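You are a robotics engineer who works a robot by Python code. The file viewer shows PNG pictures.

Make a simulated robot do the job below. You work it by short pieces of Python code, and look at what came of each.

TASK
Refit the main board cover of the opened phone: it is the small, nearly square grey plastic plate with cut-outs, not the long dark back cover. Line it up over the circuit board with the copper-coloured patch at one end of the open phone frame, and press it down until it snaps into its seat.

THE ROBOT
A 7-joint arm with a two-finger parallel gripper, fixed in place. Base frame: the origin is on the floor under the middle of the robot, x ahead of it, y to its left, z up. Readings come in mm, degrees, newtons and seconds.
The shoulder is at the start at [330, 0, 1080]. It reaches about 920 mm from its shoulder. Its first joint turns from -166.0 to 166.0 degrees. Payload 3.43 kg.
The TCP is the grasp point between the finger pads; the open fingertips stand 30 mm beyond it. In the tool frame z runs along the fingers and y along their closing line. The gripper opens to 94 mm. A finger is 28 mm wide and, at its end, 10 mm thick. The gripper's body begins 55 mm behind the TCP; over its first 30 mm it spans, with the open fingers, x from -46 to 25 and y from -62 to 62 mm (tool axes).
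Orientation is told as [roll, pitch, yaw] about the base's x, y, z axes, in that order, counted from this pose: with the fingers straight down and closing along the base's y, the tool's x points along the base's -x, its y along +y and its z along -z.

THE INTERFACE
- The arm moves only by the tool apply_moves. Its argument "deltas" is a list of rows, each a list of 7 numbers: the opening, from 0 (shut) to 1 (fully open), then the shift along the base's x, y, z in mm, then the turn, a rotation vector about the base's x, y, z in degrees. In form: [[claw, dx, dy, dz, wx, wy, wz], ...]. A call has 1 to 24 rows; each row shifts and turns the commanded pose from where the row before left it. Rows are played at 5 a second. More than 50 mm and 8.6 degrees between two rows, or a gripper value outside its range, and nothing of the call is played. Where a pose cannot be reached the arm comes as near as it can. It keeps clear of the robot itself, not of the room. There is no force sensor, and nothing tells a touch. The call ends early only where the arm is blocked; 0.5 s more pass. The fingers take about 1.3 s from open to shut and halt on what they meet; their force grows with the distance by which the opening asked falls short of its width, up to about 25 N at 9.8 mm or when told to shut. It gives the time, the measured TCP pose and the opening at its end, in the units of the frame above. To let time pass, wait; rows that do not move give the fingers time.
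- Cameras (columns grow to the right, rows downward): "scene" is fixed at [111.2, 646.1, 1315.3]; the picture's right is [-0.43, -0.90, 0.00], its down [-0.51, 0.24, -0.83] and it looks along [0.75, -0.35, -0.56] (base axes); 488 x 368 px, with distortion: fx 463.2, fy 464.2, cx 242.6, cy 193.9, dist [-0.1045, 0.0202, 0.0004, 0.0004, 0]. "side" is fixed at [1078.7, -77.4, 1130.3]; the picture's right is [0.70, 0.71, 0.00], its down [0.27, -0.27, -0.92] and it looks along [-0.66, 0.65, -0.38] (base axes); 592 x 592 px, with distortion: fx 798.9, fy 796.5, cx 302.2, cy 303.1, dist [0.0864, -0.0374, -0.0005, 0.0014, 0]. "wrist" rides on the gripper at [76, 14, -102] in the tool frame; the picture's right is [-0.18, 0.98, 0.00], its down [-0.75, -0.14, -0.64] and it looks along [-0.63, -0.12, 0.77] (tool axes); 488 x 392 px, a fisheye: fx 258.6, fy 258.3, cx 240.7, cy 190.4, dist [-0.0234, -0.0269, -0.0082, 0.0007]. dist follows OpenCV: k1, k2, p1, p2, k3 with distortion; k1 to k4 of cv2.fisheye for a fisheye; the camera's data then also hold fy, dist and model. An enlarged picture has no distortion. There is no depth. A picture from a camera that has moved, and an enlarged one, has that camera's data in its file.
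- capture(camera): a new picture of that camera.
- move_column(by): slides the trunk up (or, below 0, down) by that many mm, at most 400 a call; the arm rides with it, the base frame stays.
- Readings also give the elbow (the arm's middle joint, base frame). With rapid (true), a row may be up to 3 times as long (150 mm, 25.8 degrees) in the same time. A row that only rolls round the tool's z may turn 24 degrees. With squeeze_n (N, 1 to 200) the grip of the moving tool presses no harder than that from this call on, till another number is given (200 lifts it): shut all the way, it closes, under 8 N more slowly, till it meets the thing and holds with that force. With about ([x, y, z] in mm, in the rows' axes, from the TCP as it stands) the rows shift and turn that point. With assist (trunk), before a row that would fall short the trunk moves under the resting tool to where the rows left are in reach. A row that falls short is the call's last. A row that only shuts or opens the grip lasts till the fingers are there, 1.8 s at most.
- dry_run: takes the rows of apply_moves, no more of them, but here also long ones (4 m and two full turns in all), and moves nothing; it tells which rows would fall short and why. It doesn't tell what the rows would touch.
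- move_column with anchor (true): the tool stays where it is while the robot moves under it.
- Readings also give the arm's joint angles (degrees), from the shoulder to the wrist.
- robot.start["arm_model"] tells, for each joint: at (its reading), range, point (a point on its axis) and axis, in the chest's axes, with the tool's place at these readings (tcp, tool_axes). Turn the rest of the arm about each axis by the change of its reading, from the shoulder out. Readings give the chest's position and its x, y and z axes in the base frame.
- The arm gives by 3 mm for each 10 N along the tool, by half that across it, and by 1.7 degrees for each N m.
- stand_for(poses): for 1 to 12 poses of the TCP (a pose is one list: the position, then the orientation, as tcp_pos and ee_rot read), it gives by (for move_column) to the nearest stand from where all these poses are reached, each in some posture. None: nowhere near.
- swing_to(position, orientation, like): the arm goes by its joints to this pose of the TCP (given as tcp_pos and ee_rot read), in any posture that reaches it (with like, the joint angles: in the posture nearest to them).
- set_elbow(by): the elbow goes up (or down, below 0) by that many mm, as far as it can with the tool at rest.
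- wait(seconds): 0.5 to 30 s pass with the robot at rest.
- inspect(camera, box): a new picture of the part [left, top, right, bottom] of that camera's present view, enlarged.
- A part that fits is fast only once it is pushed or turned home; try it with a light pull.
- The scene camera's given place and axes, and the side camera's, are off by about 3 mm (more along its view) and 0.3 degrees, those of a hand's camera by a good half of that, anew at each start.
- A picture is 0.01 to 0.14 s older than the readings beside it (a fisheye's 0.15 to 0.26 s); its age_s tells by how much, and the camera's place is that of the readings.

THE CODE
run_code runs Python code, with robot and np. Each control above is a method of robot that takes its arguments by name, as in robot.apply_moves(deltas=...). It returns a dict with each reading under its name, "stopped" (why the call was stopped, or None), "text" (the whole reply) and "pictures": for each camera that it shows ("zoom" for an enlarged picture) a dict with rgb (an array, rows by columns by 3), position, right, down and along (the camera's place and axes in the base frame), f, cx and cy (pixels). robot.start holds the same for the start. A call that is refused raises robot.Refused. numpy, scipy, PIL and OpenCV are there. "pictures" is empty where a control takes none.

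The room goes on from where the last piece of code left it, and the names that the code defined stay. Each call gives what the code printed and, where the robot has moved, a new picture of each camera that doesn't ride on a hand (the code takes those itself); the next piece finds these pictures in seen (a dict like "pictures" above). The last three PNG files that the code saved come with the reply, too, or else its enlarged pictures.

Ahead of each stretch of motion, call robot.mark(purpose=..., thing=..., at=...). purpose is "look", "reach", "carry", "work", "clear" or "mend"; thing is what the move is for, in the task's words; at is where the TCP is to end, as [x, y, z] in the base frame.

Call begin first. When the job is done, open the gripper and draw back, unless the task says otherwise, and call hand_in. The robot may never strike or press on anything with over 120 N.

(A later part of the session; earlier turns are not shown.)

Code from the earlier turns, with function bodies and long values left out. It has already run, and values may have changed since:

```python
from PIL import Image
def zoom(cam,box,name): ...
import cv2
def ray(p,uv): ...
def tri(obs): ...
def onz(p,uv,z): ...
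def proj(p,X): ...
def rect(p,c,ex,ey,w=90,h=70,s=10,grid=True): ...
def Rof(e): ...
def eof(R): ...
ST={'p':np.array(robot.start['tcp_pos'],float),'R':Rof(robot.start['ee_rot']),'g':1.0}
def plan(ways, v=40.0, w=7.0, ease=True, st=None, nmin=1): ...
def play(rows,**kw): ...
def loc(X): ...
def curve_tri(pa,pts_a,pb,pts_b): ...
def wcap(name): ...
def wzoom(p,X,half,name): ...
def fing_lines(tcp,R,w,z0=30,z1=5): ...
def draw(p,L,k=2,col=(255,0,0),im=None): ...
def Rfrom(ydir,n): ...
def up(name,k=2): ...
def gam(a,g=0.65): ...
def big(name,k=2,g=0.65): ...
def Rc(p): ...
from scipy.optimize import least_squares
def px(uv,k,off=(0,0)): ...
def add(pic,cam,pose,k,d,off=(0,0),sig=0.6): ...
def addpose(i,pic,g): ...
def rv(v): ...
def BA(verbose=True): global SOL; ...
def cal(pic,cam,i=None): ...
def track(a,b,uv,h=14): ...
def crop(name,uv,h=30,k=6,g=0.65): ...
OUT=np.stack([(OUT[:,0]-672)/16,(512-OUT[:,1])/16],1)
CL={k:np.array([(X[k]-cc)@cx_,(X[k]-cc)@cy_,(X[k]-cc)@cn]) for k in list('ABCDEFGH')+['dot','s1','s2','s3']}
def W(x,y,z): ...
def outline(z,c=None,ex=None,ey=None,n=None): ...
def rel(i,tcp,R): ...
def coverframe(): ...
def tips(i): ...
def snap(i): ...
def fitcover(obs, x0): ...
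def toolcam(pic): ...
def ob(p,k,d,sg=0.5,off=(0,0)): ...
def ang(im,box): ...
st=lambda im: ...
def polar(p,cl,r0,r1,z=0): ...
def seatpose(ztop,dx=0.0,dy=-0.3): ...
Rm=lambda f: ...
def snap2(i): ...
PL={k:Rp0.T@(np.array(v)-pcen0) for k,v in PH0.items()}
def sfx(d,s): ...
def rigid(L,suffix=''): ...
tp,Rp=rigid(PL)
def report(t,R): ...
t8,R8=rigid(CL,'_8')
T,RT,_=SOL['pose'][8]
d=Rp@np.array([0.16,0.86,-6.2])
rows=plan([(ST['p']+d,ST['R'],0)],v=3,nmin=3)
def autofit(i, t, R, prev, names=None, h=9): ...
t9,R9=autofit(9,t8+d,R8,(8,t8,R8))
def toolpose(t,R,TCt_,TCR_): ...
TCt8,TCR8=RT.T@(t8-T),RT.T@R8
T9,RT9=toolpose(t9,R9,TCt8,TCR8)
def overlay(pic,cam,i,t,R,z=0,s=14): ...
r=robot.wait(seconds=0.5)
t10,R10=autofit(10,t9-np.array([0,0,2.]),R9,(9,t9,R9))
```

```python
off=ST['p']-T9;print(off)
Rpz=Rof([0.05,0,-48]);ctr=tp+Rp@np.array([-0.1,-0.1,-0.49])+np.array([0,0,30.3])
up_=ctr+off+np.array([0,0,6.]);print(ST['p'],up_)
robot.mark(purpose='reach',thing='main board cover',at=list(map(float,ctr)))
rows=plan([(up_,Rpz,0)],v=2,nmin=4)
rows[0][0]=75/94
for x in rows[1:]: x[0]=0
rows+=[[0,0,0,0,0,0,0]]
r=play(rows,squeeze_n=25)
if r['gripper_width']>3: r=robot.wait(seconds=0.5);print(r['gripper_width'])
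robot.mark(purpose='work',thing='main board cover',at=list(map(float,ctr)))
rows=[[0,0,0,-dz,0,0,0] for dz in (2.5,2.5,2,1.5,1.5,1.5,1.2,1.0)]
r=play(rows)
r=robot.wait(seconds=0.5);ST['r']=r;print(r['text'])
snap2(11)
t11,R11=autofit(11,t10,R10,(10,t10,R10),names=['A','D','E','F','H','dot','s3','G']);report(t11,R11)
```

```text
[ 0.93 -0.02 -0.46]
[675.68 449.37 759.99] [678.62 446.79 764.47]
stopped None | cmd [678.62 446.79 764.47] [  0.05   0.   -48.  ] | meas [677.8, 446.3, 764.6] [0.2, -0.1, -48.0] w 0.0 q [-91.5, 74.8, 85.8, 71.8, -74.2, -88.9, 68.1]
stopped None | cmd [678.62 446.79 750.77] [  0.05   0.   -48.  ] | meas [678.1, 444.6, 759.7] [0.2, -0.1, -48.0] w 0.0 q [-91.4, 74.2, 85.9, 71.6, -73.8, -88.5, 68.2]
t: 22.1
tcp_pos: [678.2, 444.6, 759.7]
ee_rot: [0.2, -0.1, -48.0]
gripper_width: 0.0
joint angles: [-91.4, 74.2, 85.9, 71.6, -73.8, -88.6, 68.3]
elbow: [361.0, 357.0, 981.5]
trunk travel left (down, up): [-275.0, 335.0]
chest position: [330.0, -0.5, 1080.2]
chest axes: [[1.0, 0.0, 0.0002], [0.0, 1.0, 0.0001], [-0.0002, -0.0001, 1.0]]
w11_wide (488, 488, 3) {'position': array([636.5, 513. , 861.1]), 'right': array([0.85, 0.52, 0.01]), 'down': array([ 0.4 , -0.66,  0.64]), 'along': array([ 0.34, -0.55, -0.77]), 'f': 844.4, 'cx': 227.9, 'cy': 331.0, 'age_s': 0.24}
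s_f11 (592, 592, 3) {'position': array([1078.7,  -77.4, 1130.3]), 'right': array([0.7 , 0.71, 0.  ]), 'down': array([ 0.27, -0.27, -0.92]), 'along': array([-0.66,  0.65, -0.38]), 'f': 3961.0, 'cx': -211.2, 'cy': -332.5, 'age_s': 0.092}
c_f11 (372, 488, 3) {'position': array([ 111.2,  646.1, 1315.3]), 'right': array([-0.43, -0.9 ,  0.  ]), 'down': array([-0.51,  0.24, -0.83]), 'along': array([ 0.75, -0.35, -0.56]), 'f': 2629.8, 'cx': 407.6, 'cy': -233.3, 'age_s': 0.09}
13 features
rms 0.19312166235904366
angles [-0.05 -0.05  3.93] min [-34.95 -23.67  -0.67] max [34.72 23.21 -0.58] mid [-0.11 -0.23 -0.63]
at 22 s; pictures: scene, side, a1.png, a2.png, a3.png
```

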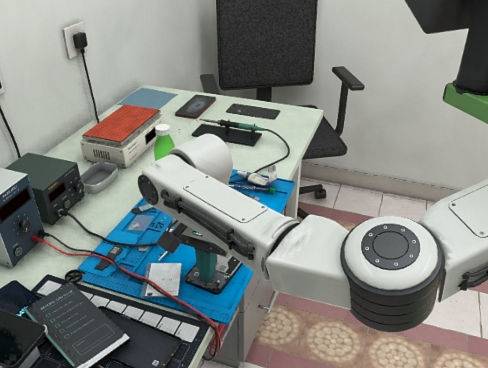

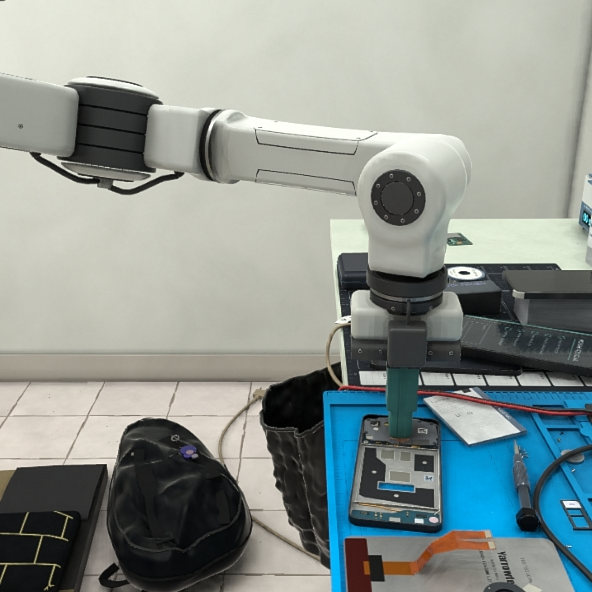

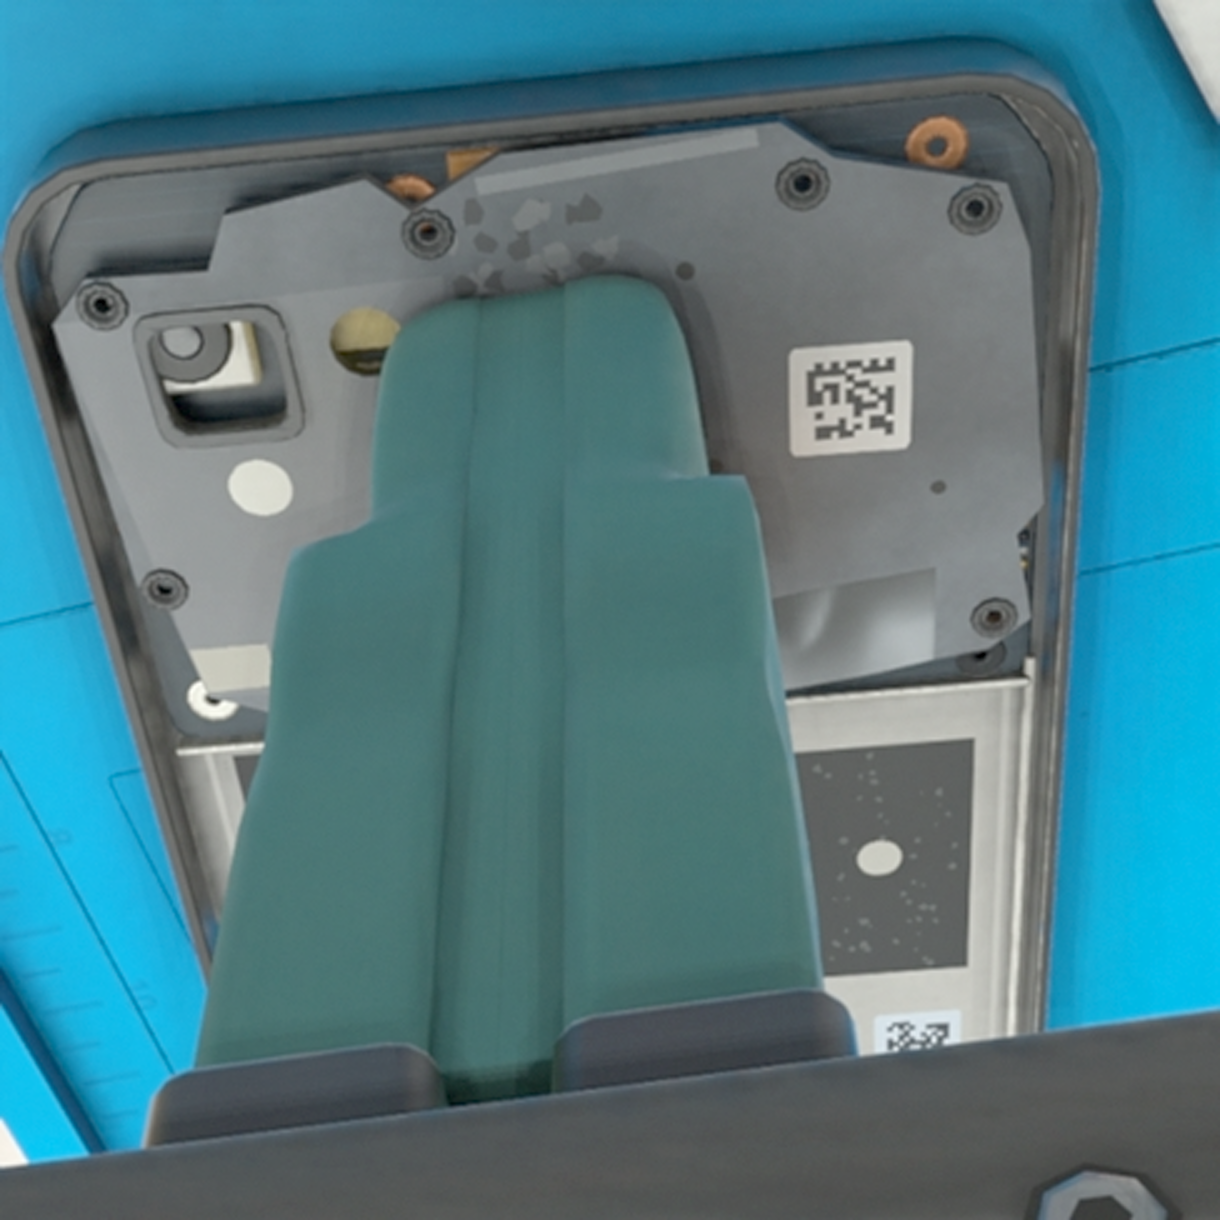

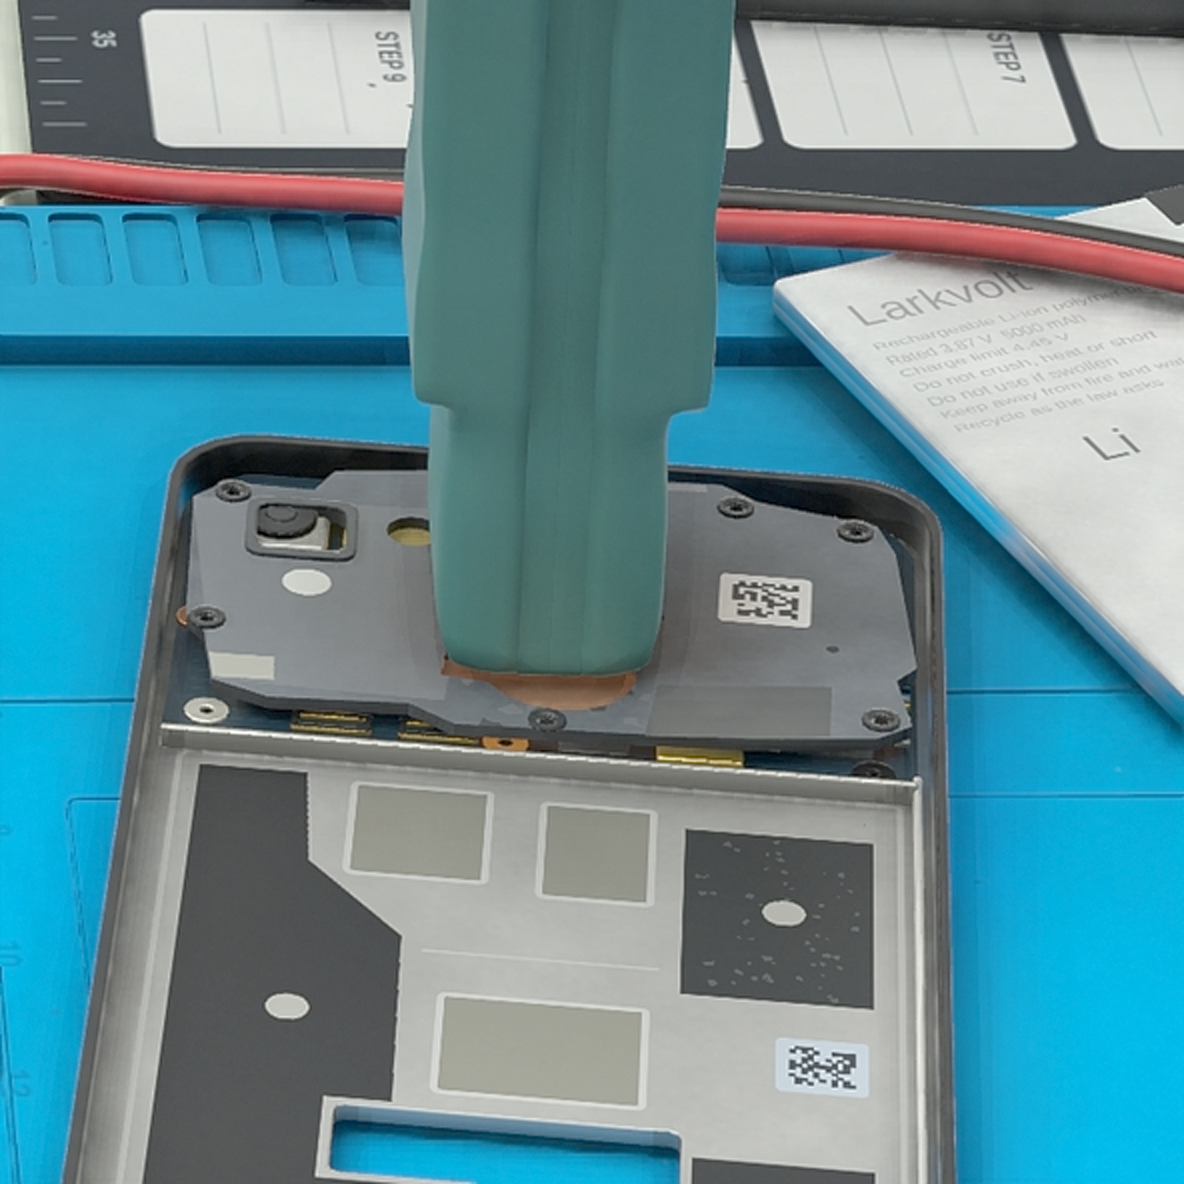

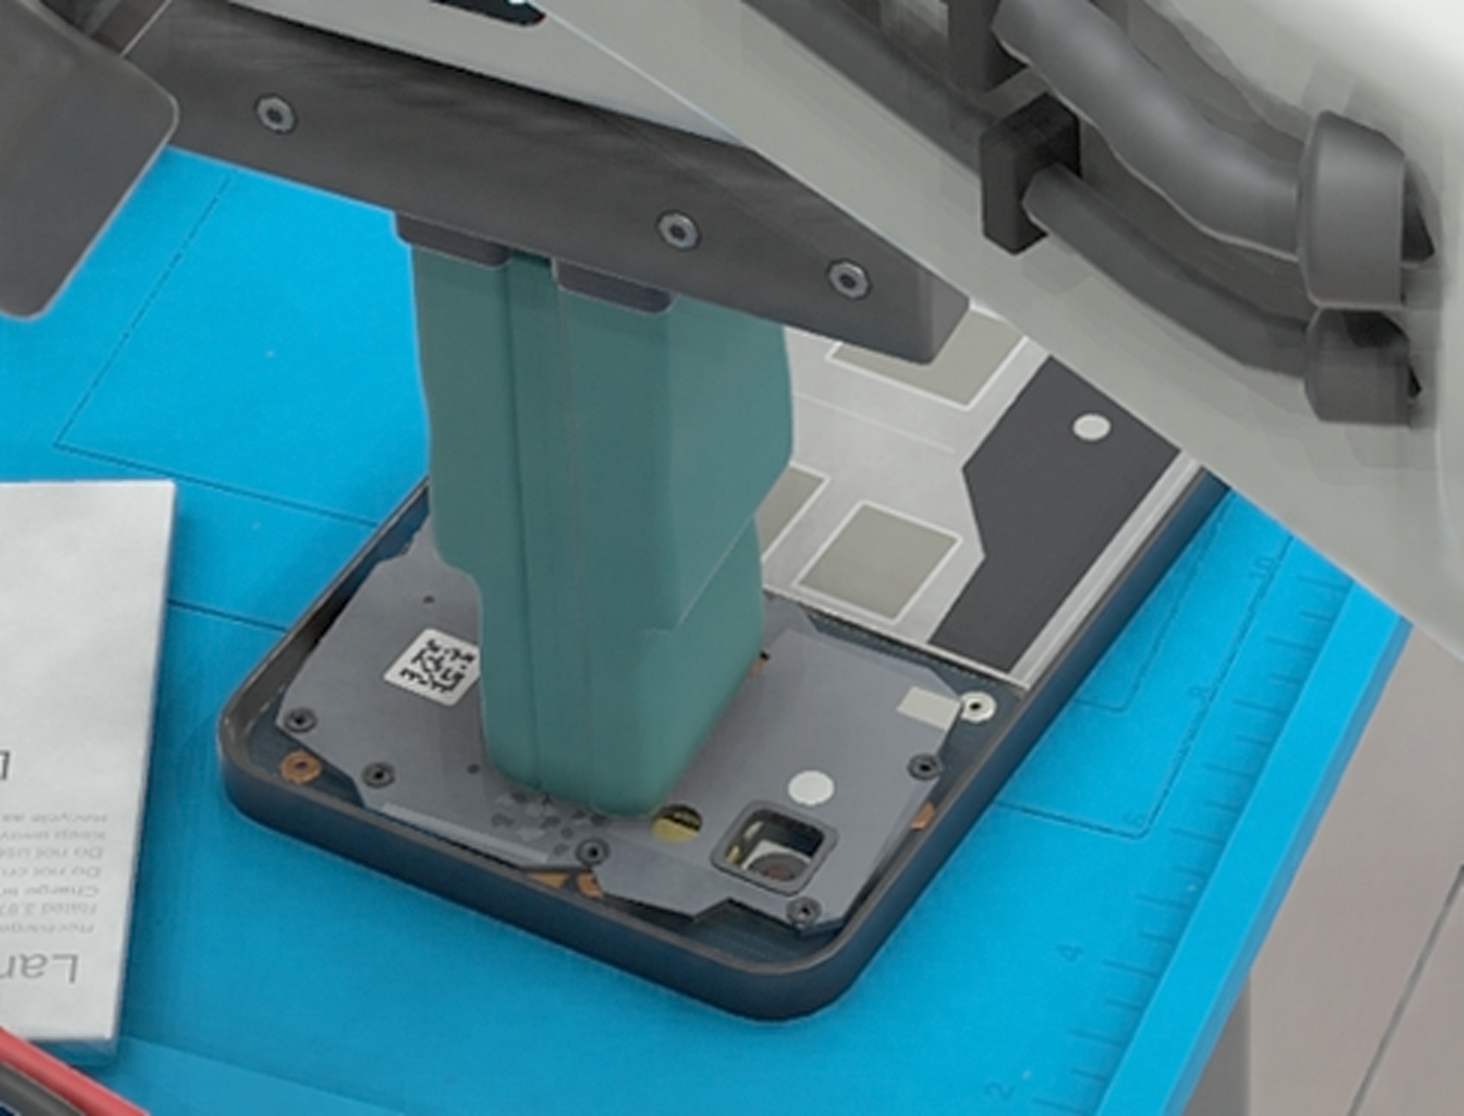

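```python
r=play([[0,0,0,-dz,0,0,0] for dz in (1.5,1.5,1.3,1.0)])
r=robot.wait(seconds=0.5);ST['r']=r;print(r['text'])
snap2(12)
NM=['A','D','E','F','H','dot','s3','G']
t12,R12=autofit(12,t11,R11,(11,t11,R11),names=NM);report(t12,R12)
def shifts(i,j):
    p=cal(f's_f{i}','side')
    for lab,pts in (('cover',[t10+R10@CL[k] for k in ('A','D','E','F','H','G','dot')]),('phone',[tp+Rp@PL[k] for k in ('w','d1','d2')])):
        d=np.array([track(f's_f{i}',f's_f{j}',proj(p,X_)[0],h=13 if lab=='cover' else 16)[0] for X_ in pts]);print(i,j,lab,d.mean(0),d.std(0))
shifts(10,11);shifts(10,12)
```

```text
stopped None | cmd [678.62 446.79 745.47] [  0.05   0.   -48.  ] | meas [678.2, 444.7, 759.5] [0.3, -0.2, -48.0] w 0.0 q [-91.4, 74.1, 85.8, 71.5, -73.7, -88.5, 68.3]
t: 23.5
tcp_pos: [678.3, 444.7, 759.5]
ee_rot: [0.3, -0.2, -48.0]
gripper_width: 0.0
joint angles: [-91.4, 74.1, 85.8, 71.5, -73.7, -88.6, 68.4]
elbow: [356.6, 360.0, 982.7]
trunk travel left (down, up): [-275.0, 335.0]
chest position: [329.9, 0.3, 1079.6]
chest axes: [[1.0, 0.0, 0.0005], [0.0, 1.0, 0.0003], [-0.0005, -0.0003, 1.0]]
w12_wide (488, 488, 3) {'position': array([636.5, 513.2, 861. ]), 'right': array([0.85, 0.52, 0.01]), 'down': array([ 0.4 , -0.66,  0.64]), 'along': array([ 0.34, -0.55, -0.77]), 'f': 844.4, 'cx': 227.9, 'cy': 331.0, 'age_s': 0.241}
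s_f12 (592, 592, 3) {'position': array([1078.7,  -77.4, 1130.3]), 'right': array([0.7 , 0.71, 0.  ]), 'down': array([ 0.27, -0.27, -0.92]), 'along': array([-0.66,  0.65, -0.38]), 'f': 3961.0, 'cx': -211.2, 'cy': -332.5, 'age_s': 0.093}
c_f12 (372, 488, 3) {'position': array([ 111.2,  646.1, 1315.3]), 'right': array([-0.43, -0.9 ,  0.  ]), 'down': array([-0.51,  0.24, -0.83]), 'along': array([ 0.75, -0.35, -0.56]), 'f': 2629.8, 'cx': 407.6, 'cy': -233.3, 'age_s': 0.091}
16 features
rms 0.9387282274405497
angles [-0.11 -0.11  3.9 ] min [-34.78 -23.66  -0.76] max [34.87 23.2  -0.55] mid [ 0.04 -0.23 -0.65]
10 11 cover [-0.08  0.92] [0.19 0.07]
10 11 phone [0.32 0.1 ] [0.03 0.02]
10 12 cover [0.64 1.13] [0.15 0.09]
10 12 phone [0.96 0.25] [0.08 0.06]
at 24 s; pictures: scene, side, a1.png, a2.png, a3.png
```

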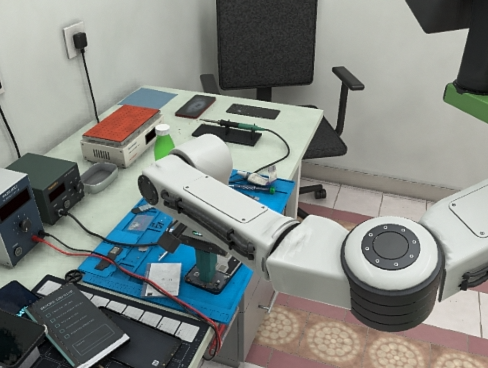

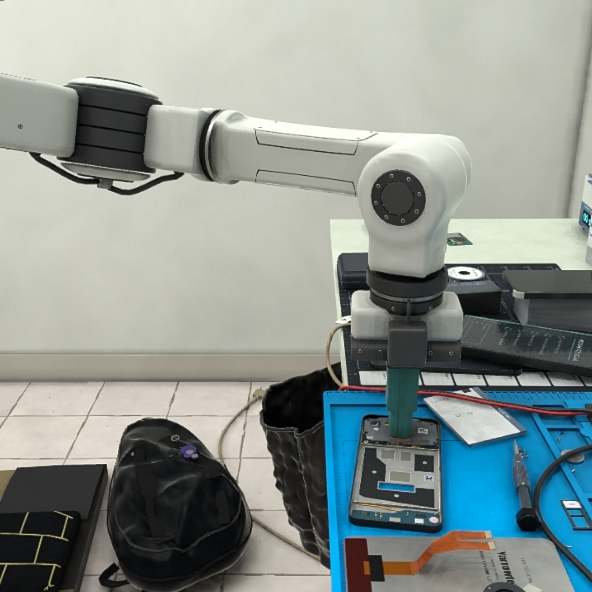

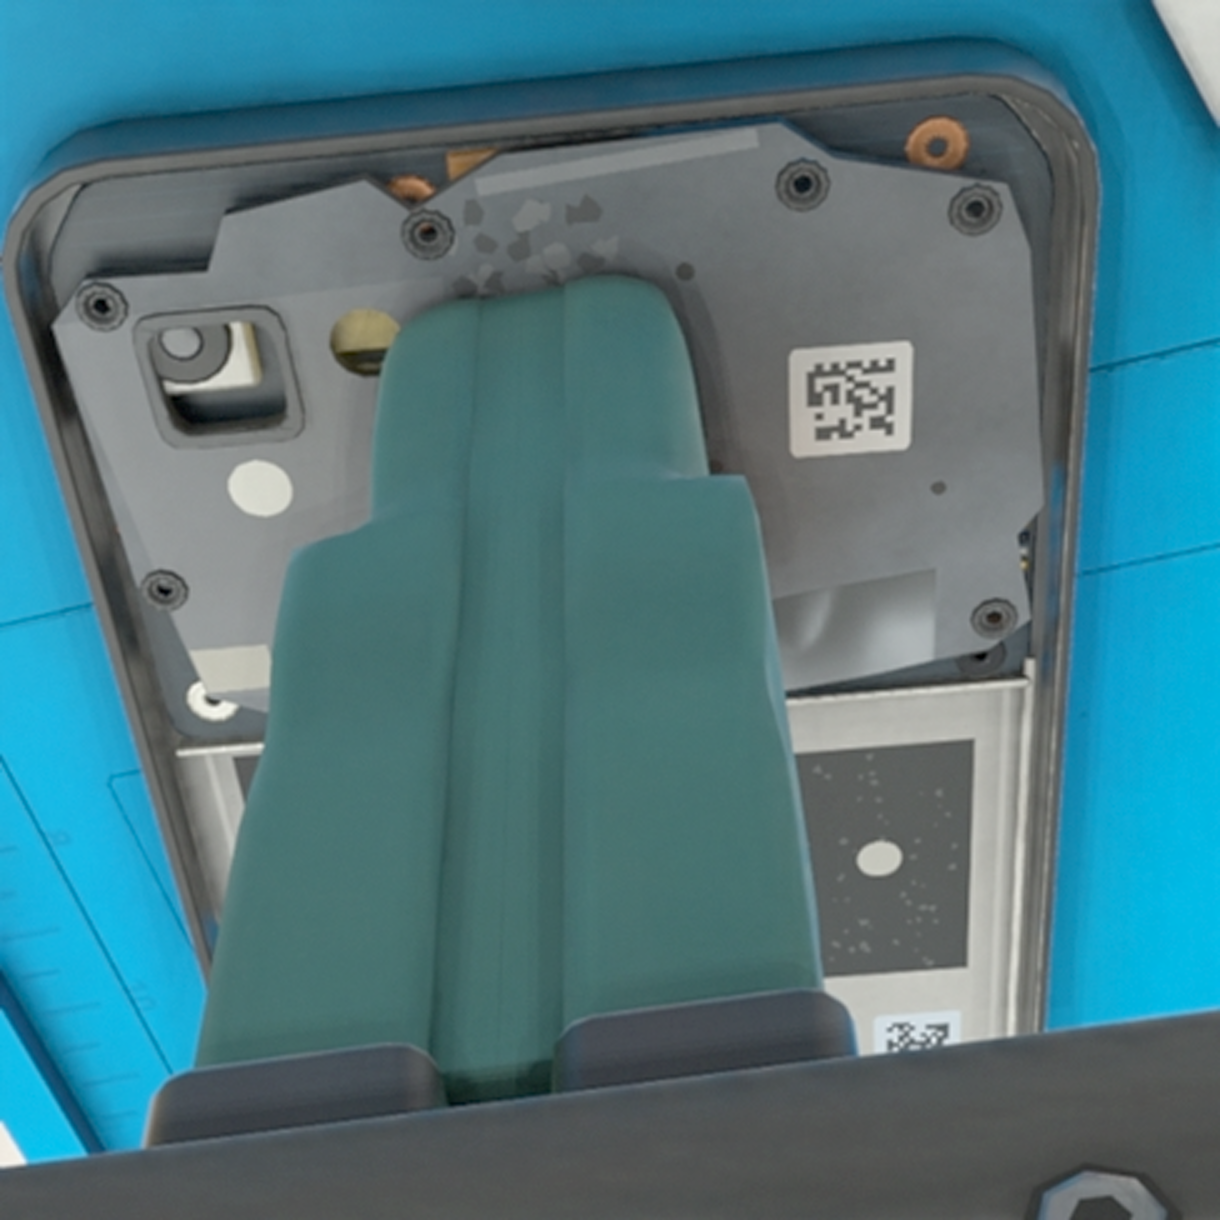

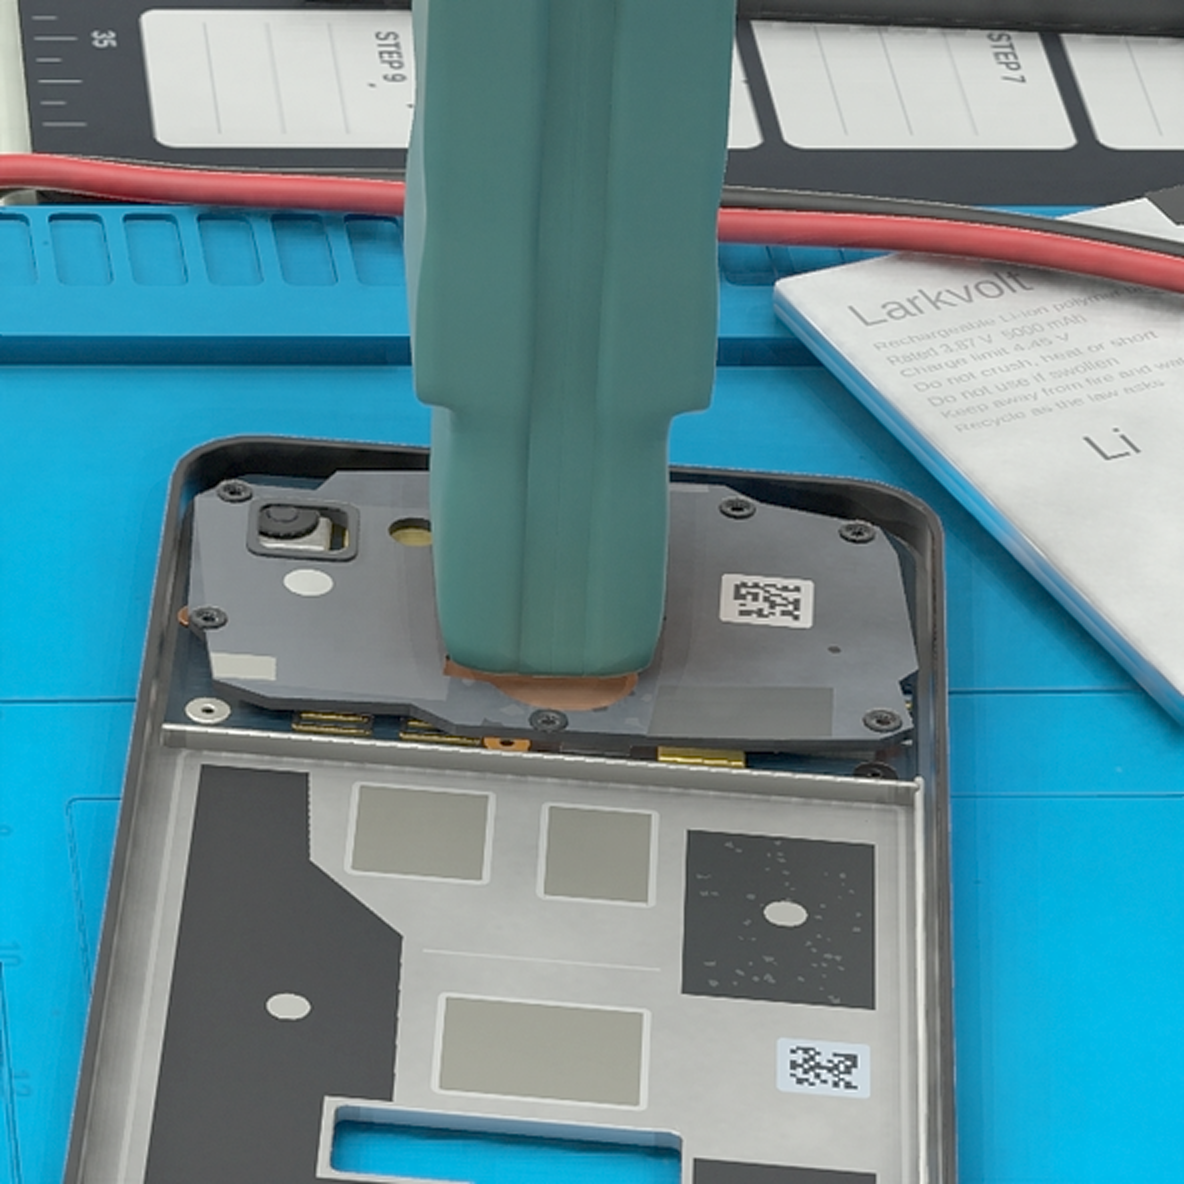

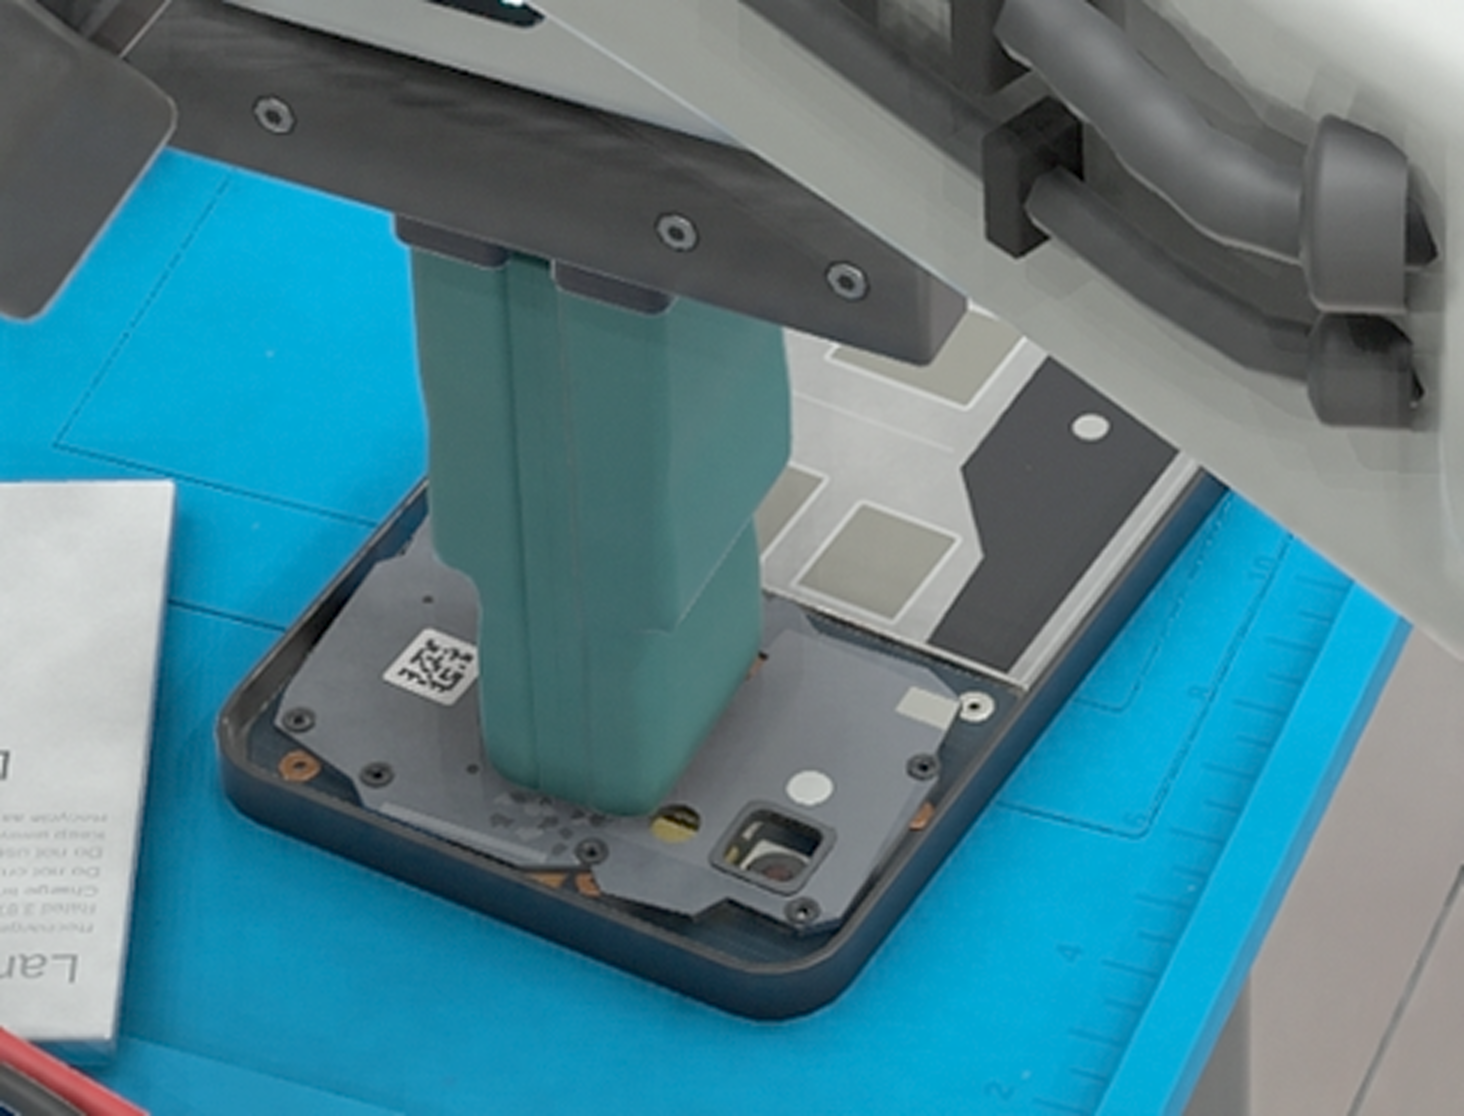

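```python
robot.mark(purpose='clear',thing='main board cover',at=[float(ctr[0]),float(ctr[1]),float(ctr[2]+5)])
r=play([[0,0,0,dz,0,0,0] for dz in (4,5,5,4.5)])
r=robot.wait(seconds=0.5);ST['r']=r;print(r['text'])
snap2(13)
t13,R13=autofit(13,t11,R11,(11,t11,R11),names=NM);report(t13,R13)
shifts(10,13);shifts(12,13)
```

```text
stopped None | cmd [678.62 446.79 763.97] [  0.05   0.   -48.  ] | meas [678.3, 447.5, 764.7] [0.1, -0.2, -48.0] w 0.0 q [-91.4, 74.5, 85.3, 71.8, -73.8, -89.3, 68.2]
t: 25.2
tcp_pos: [677.9, 447.5, 764.9]
ee_rot: [0.1, -0.2, -48.0]
gripper_width: 0.0
joint angles: [-91.4, 74.5, 85.3, 71.8, -73.8, -89.3, 68.2]
elbow: [355.4, 359.3, 984.1]
trunk travel left (down, up): [-275.0, 335.0]
chest position: [329.5, -0.0, 1080.0]
chest axes: [[1.0, 0.0, -0.0001], [0.0, 1.0, -0.0002], [0.0001, 0.0002, 1.0]]
w13_wide (488, 488, 3) {'position': array([637.3, 513.5, 866.7]), 'right': array([0.85, 0.52, 0.  ]), 'down': array([ 0.4 , -0.66,  0.64]), 'along': array([ 0.34, -0.55, -0.77]), 'f': 844.4, 'cx': 227.9, 'cy': 331.0, 'age_s': 0.243}
s_f13 (592, 592, 3) {'position': array([1078.7,  -77.4, 1130.3]), 'right': array([0.7 , 0.71, 0.  ]), 'down': array([ 0.27, -0.27, -0.92]), 'along': array([-0.66,  0.65, -0.38]), 'f': 3961.0, 'cx': -211.2, 'cy': -332.5, 'age_s': 0.094}
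c_f13 (372, 488, 3) {'position': array([ 111.2,  646.1, 1315.3]), 'right': array([-0.43, -0.9 ,  0.  ]), 'down': array([-0.51,  0.24, -0.83]), 'along': array([ 0.75, -0.35, -0.56]), 'f': 2629.8, 'cx': 407.6, 'cy': -233.3, 'age_s': 0.092}
16 features
rms 5.87151563030979
angles [-1.04 -0.01  4.27] min [-35.59 -24.92  -0.44] max [34.21 22.09  0.42] mid [-0.69 -1.42 -0.01]
10 13 cover [-4.36  1.6 ] [0.46 0.19]
10 13 phone [ 1.43 -0.  ] [0.11 0.06]
12 13 cover [-5.12  0.42] [0.15 0.26]
12 13 phone [ 0.41 -0.25] [0.11 0.05]
at 25 s; pictures: scene, side, a1.png, a2.png, a3.png
```

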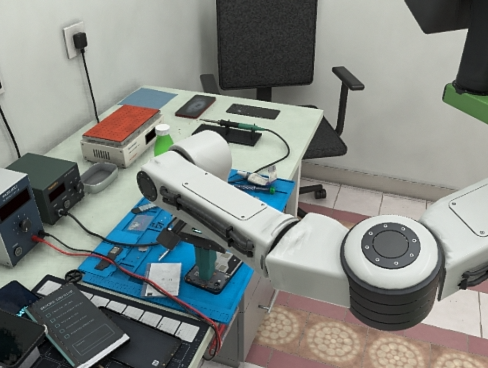

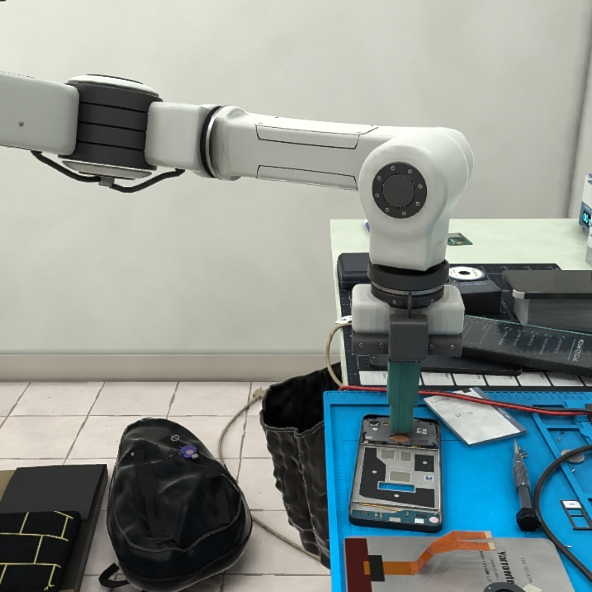

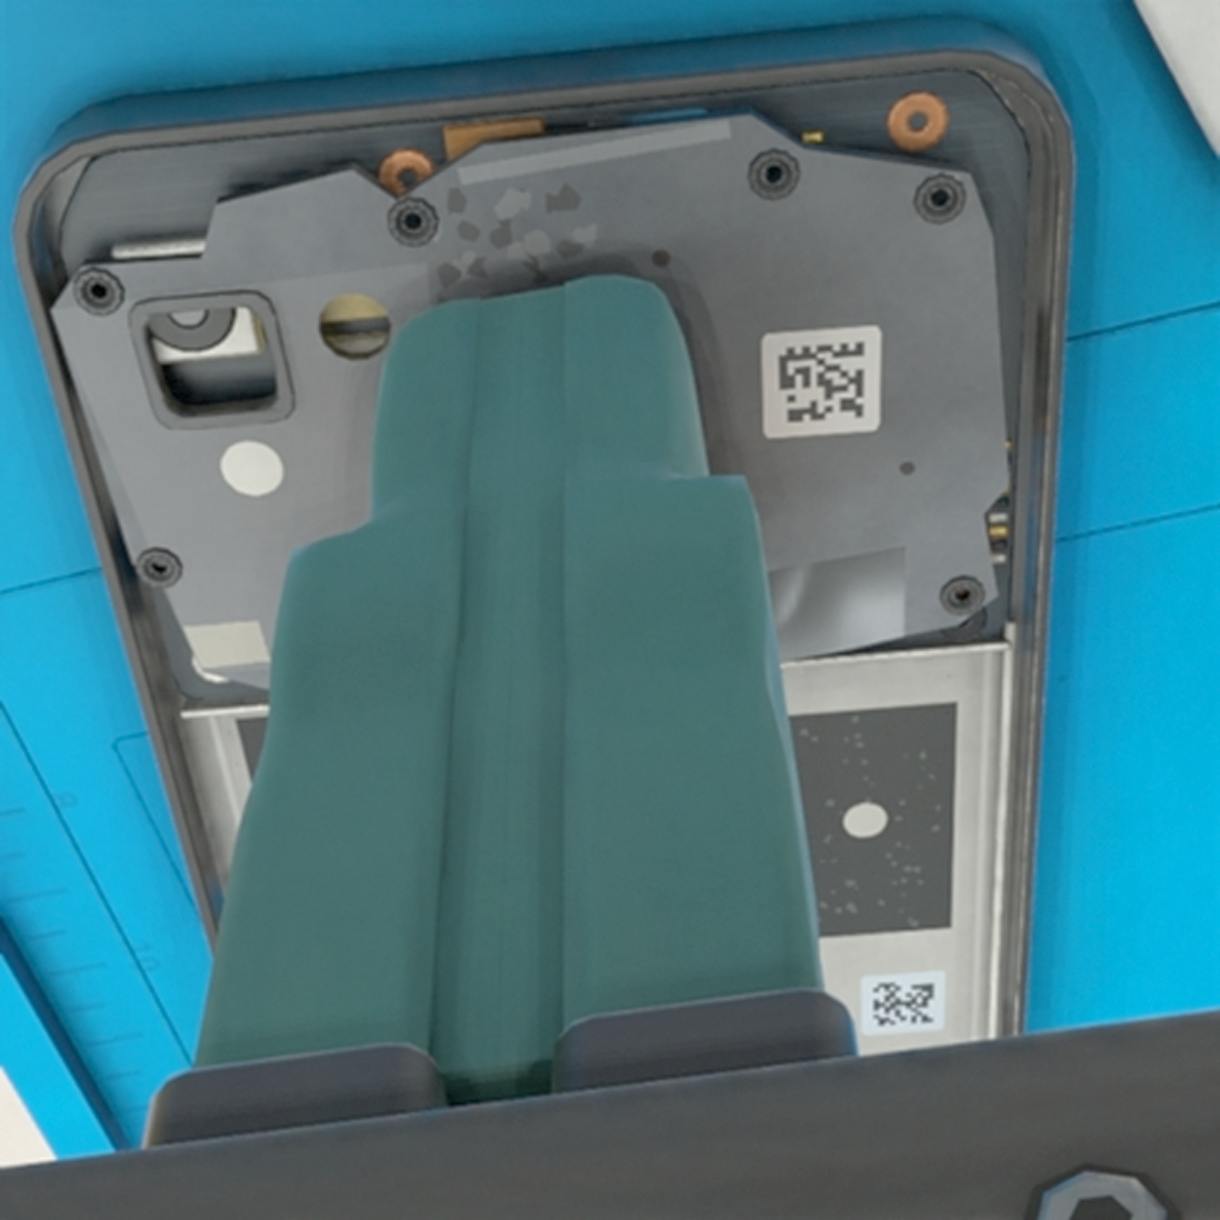

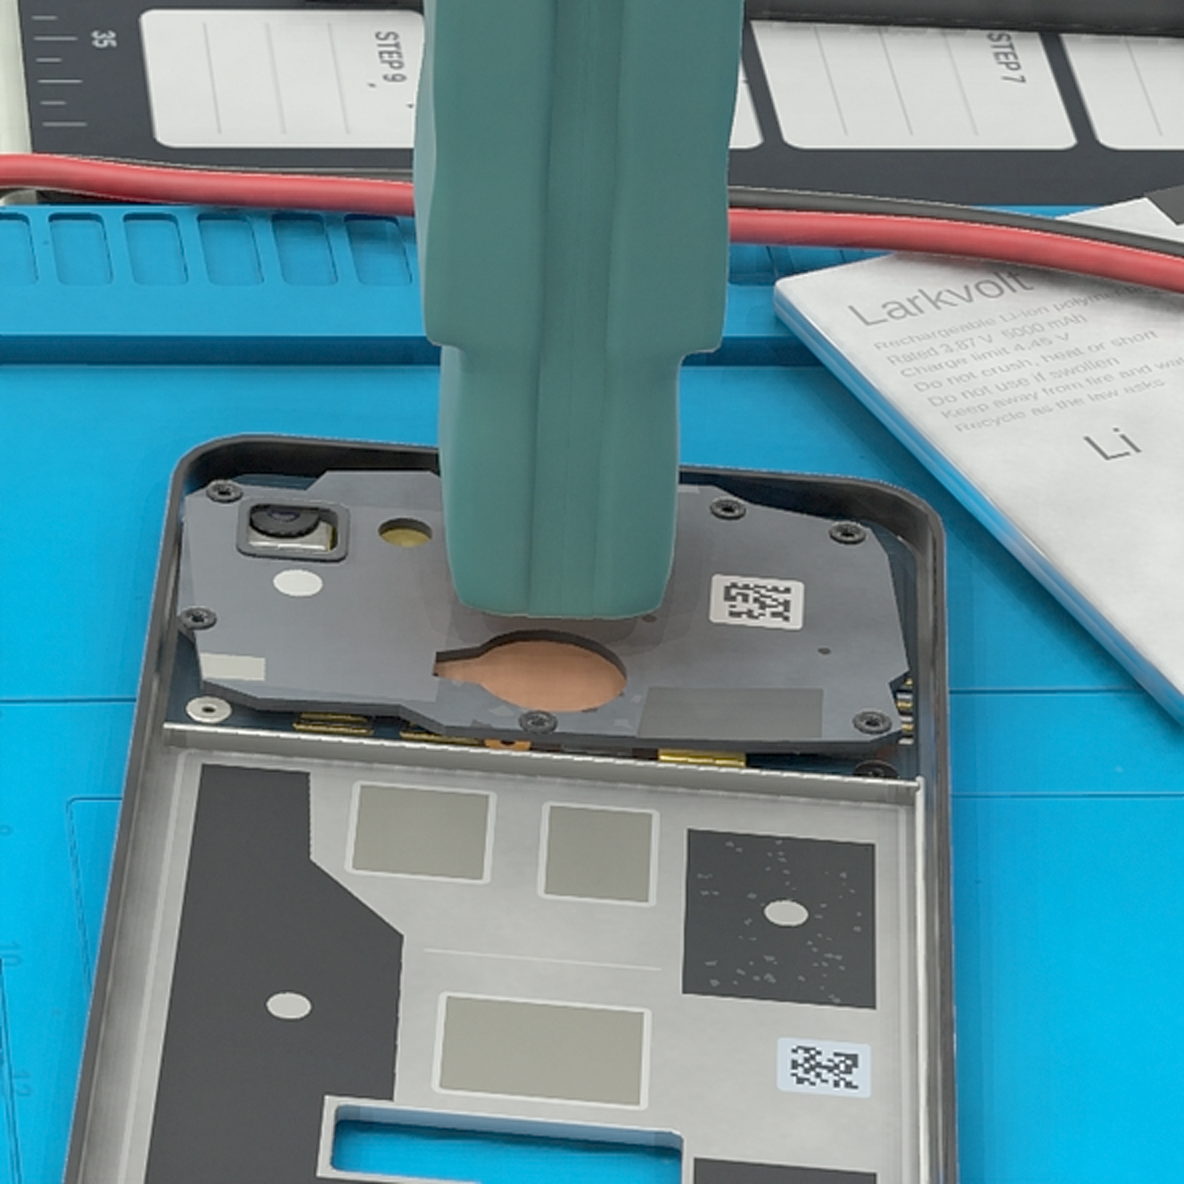

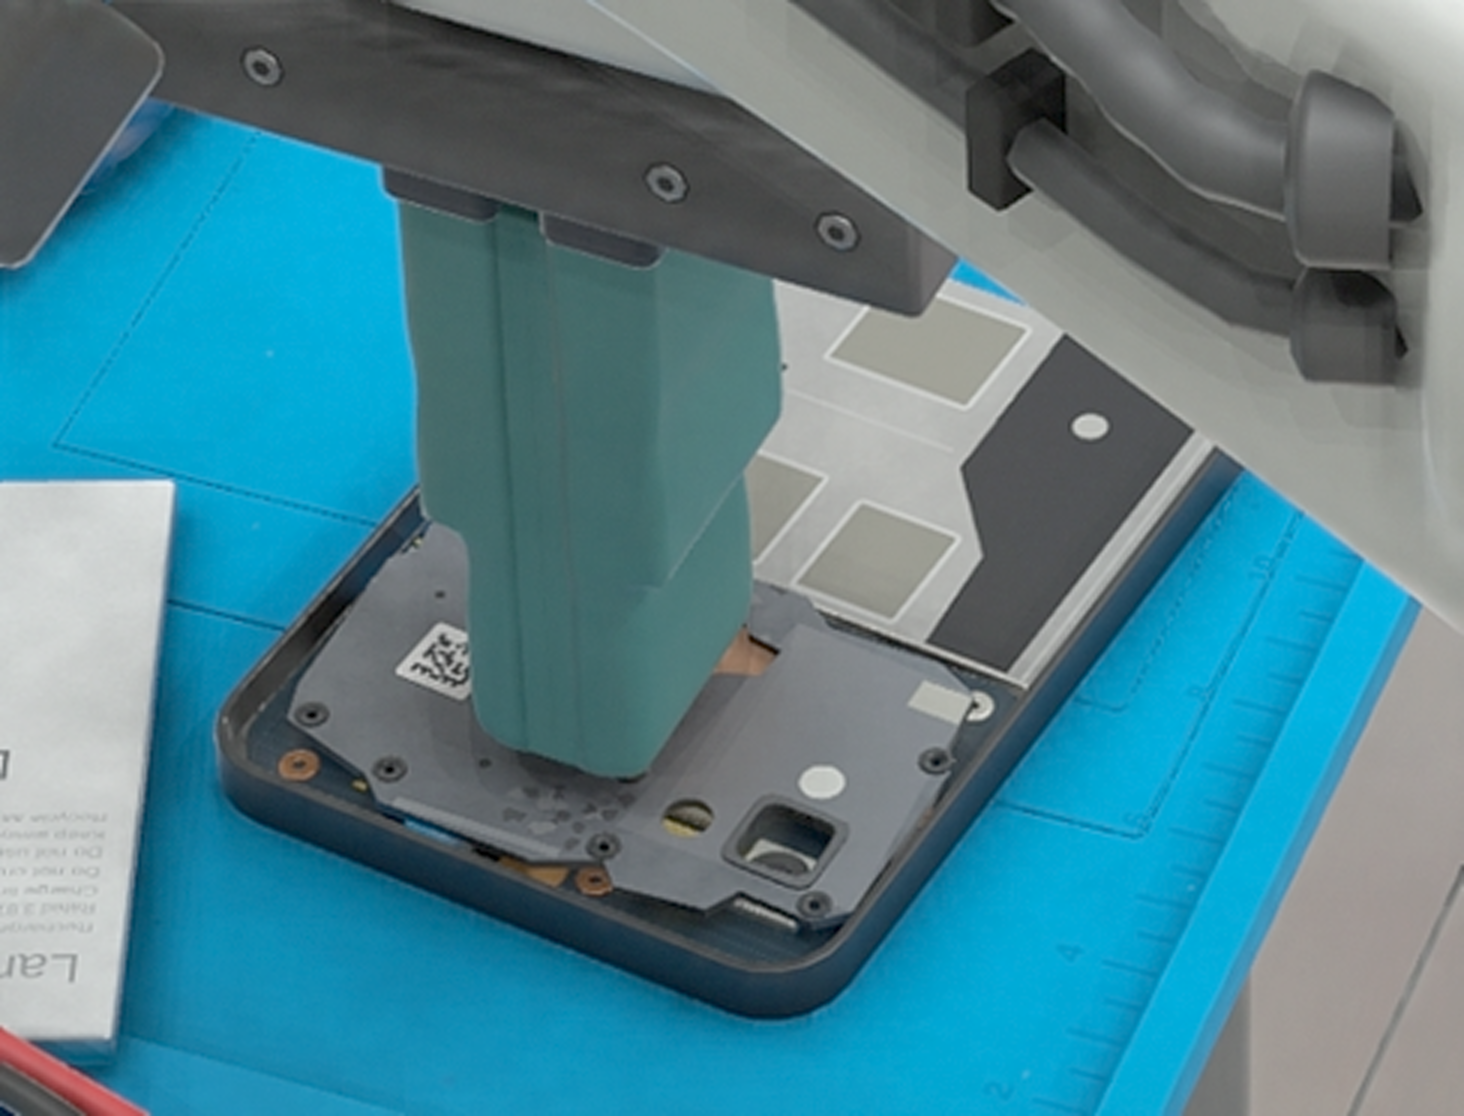

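```python
oo=ob(cal('s_f13','side'),2,dict(A=(224,491),D=(727,508),E=(847,532),F=(872,721),G=(539,721),H=(198,617),dot=(297,582),s3=(824,651)),0.6)+ob(cal('c_f13','scene'),3,dict(A=(815,904),B=(603,846),D=(389,768),E=(311,714),H=(936,761),dot=(822,781),s1=(485,763),s3=(440,594)),0.4)
t13,R13=fitcover(oo,(t11,R11))
tp0,Rp00=tp.copy(),Rp.copy()
def fitphone(o):
    def res(x): return np.concatenate([(proj(p,tp0+np.array([x[0],x[1],0])+rv([0,0,x[2]])@Rp00@PL[k])[0]-np.array(uv))/sg for p,k,uv,sg in o])
    s=least_squares(res,np.zeros(3));print('phone shift',s.x,np.sqrt(np.mean(s.fun**2)));return tp0+np.array([s.x[0],s.x[1],0]),rv([0,0,s.x[2]])@Rp00
tp,Rp=fitphone(ob(cal('s_f13','side'),2,dict(w=(207,709),d2=(786,912),d1=(289,1005)))+ob(cal('c_f13','scene'),3,dict(o2=(298,765),o1=(596,880),d1=(1089,426))))
report(t13,R13)
zoom('side',[355,405,450,460],'s13b');zoom('wrist',[175,110,245,190],'w13L');zoom('wrist',[250,105,315,190],'w13R')
Image.fromarray(big('s13b',2.4,0.55)[300:1100]).save('a1.png');Image.fromarray(np.hstack([big('w13L',1.6,0.55),big('w13R',1.6,0.55)])).save('a2.png')
Image.fromarray(overlay('w1_board','wrist',1,t13-(tp-tp0),R13)).save('a3.png')
```

```text
rms 0.4602465291249597
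phone shift [ 0.16  0.18 -0.01] 0.48422462311094594
angles [ 0.03 -0.02  3.95] min [-35.94 -24.6   -0.28] max [33.74 22.28 -0.24] mid [-1.1  -1.16 -0.26]
s13b (592, 592, 3) {'position': array([1078.7,  -77.4, 1130.3]), 'right': array([0.7 , 0.71, 0.  ]), 'down': array([ 0.27, -0.27, -0.92]), 'along': array([-0.66,  0.65, -0.38]), 'f': 5004.7, 'cx': -329.6, 'cy': -513.8, 'age_s': 0.094}
w13L (488, 488, 3) {'position': array([637.3, 513.5, 866.7]), 'right': array([0.85, 0.52, 0.  ]), 'down': array([ 0.4 , -0.66,  0.64]), 'along': array([ 0.34, -0.55, -0.77]), 'f': 1482.5, 'cx': 431.4, 'cy': 490.2, 'age_s': 0.243}
w13R (488, 488, 3) {'position': array([637.3, 513.5, 866.7]), 'right': array([0.85, 0.52, 0.  ]), 'down': array([ 0.4 , -0.66,  0.64]), 'along': array([ 0.34, -0.55, -0.77]), 'f': 1377.1, 'cx': 6.1, 'cy': 490.0, 'age_s': 0.243}
at 25 s; pictures: a1.png, a2.png, a3.png
```

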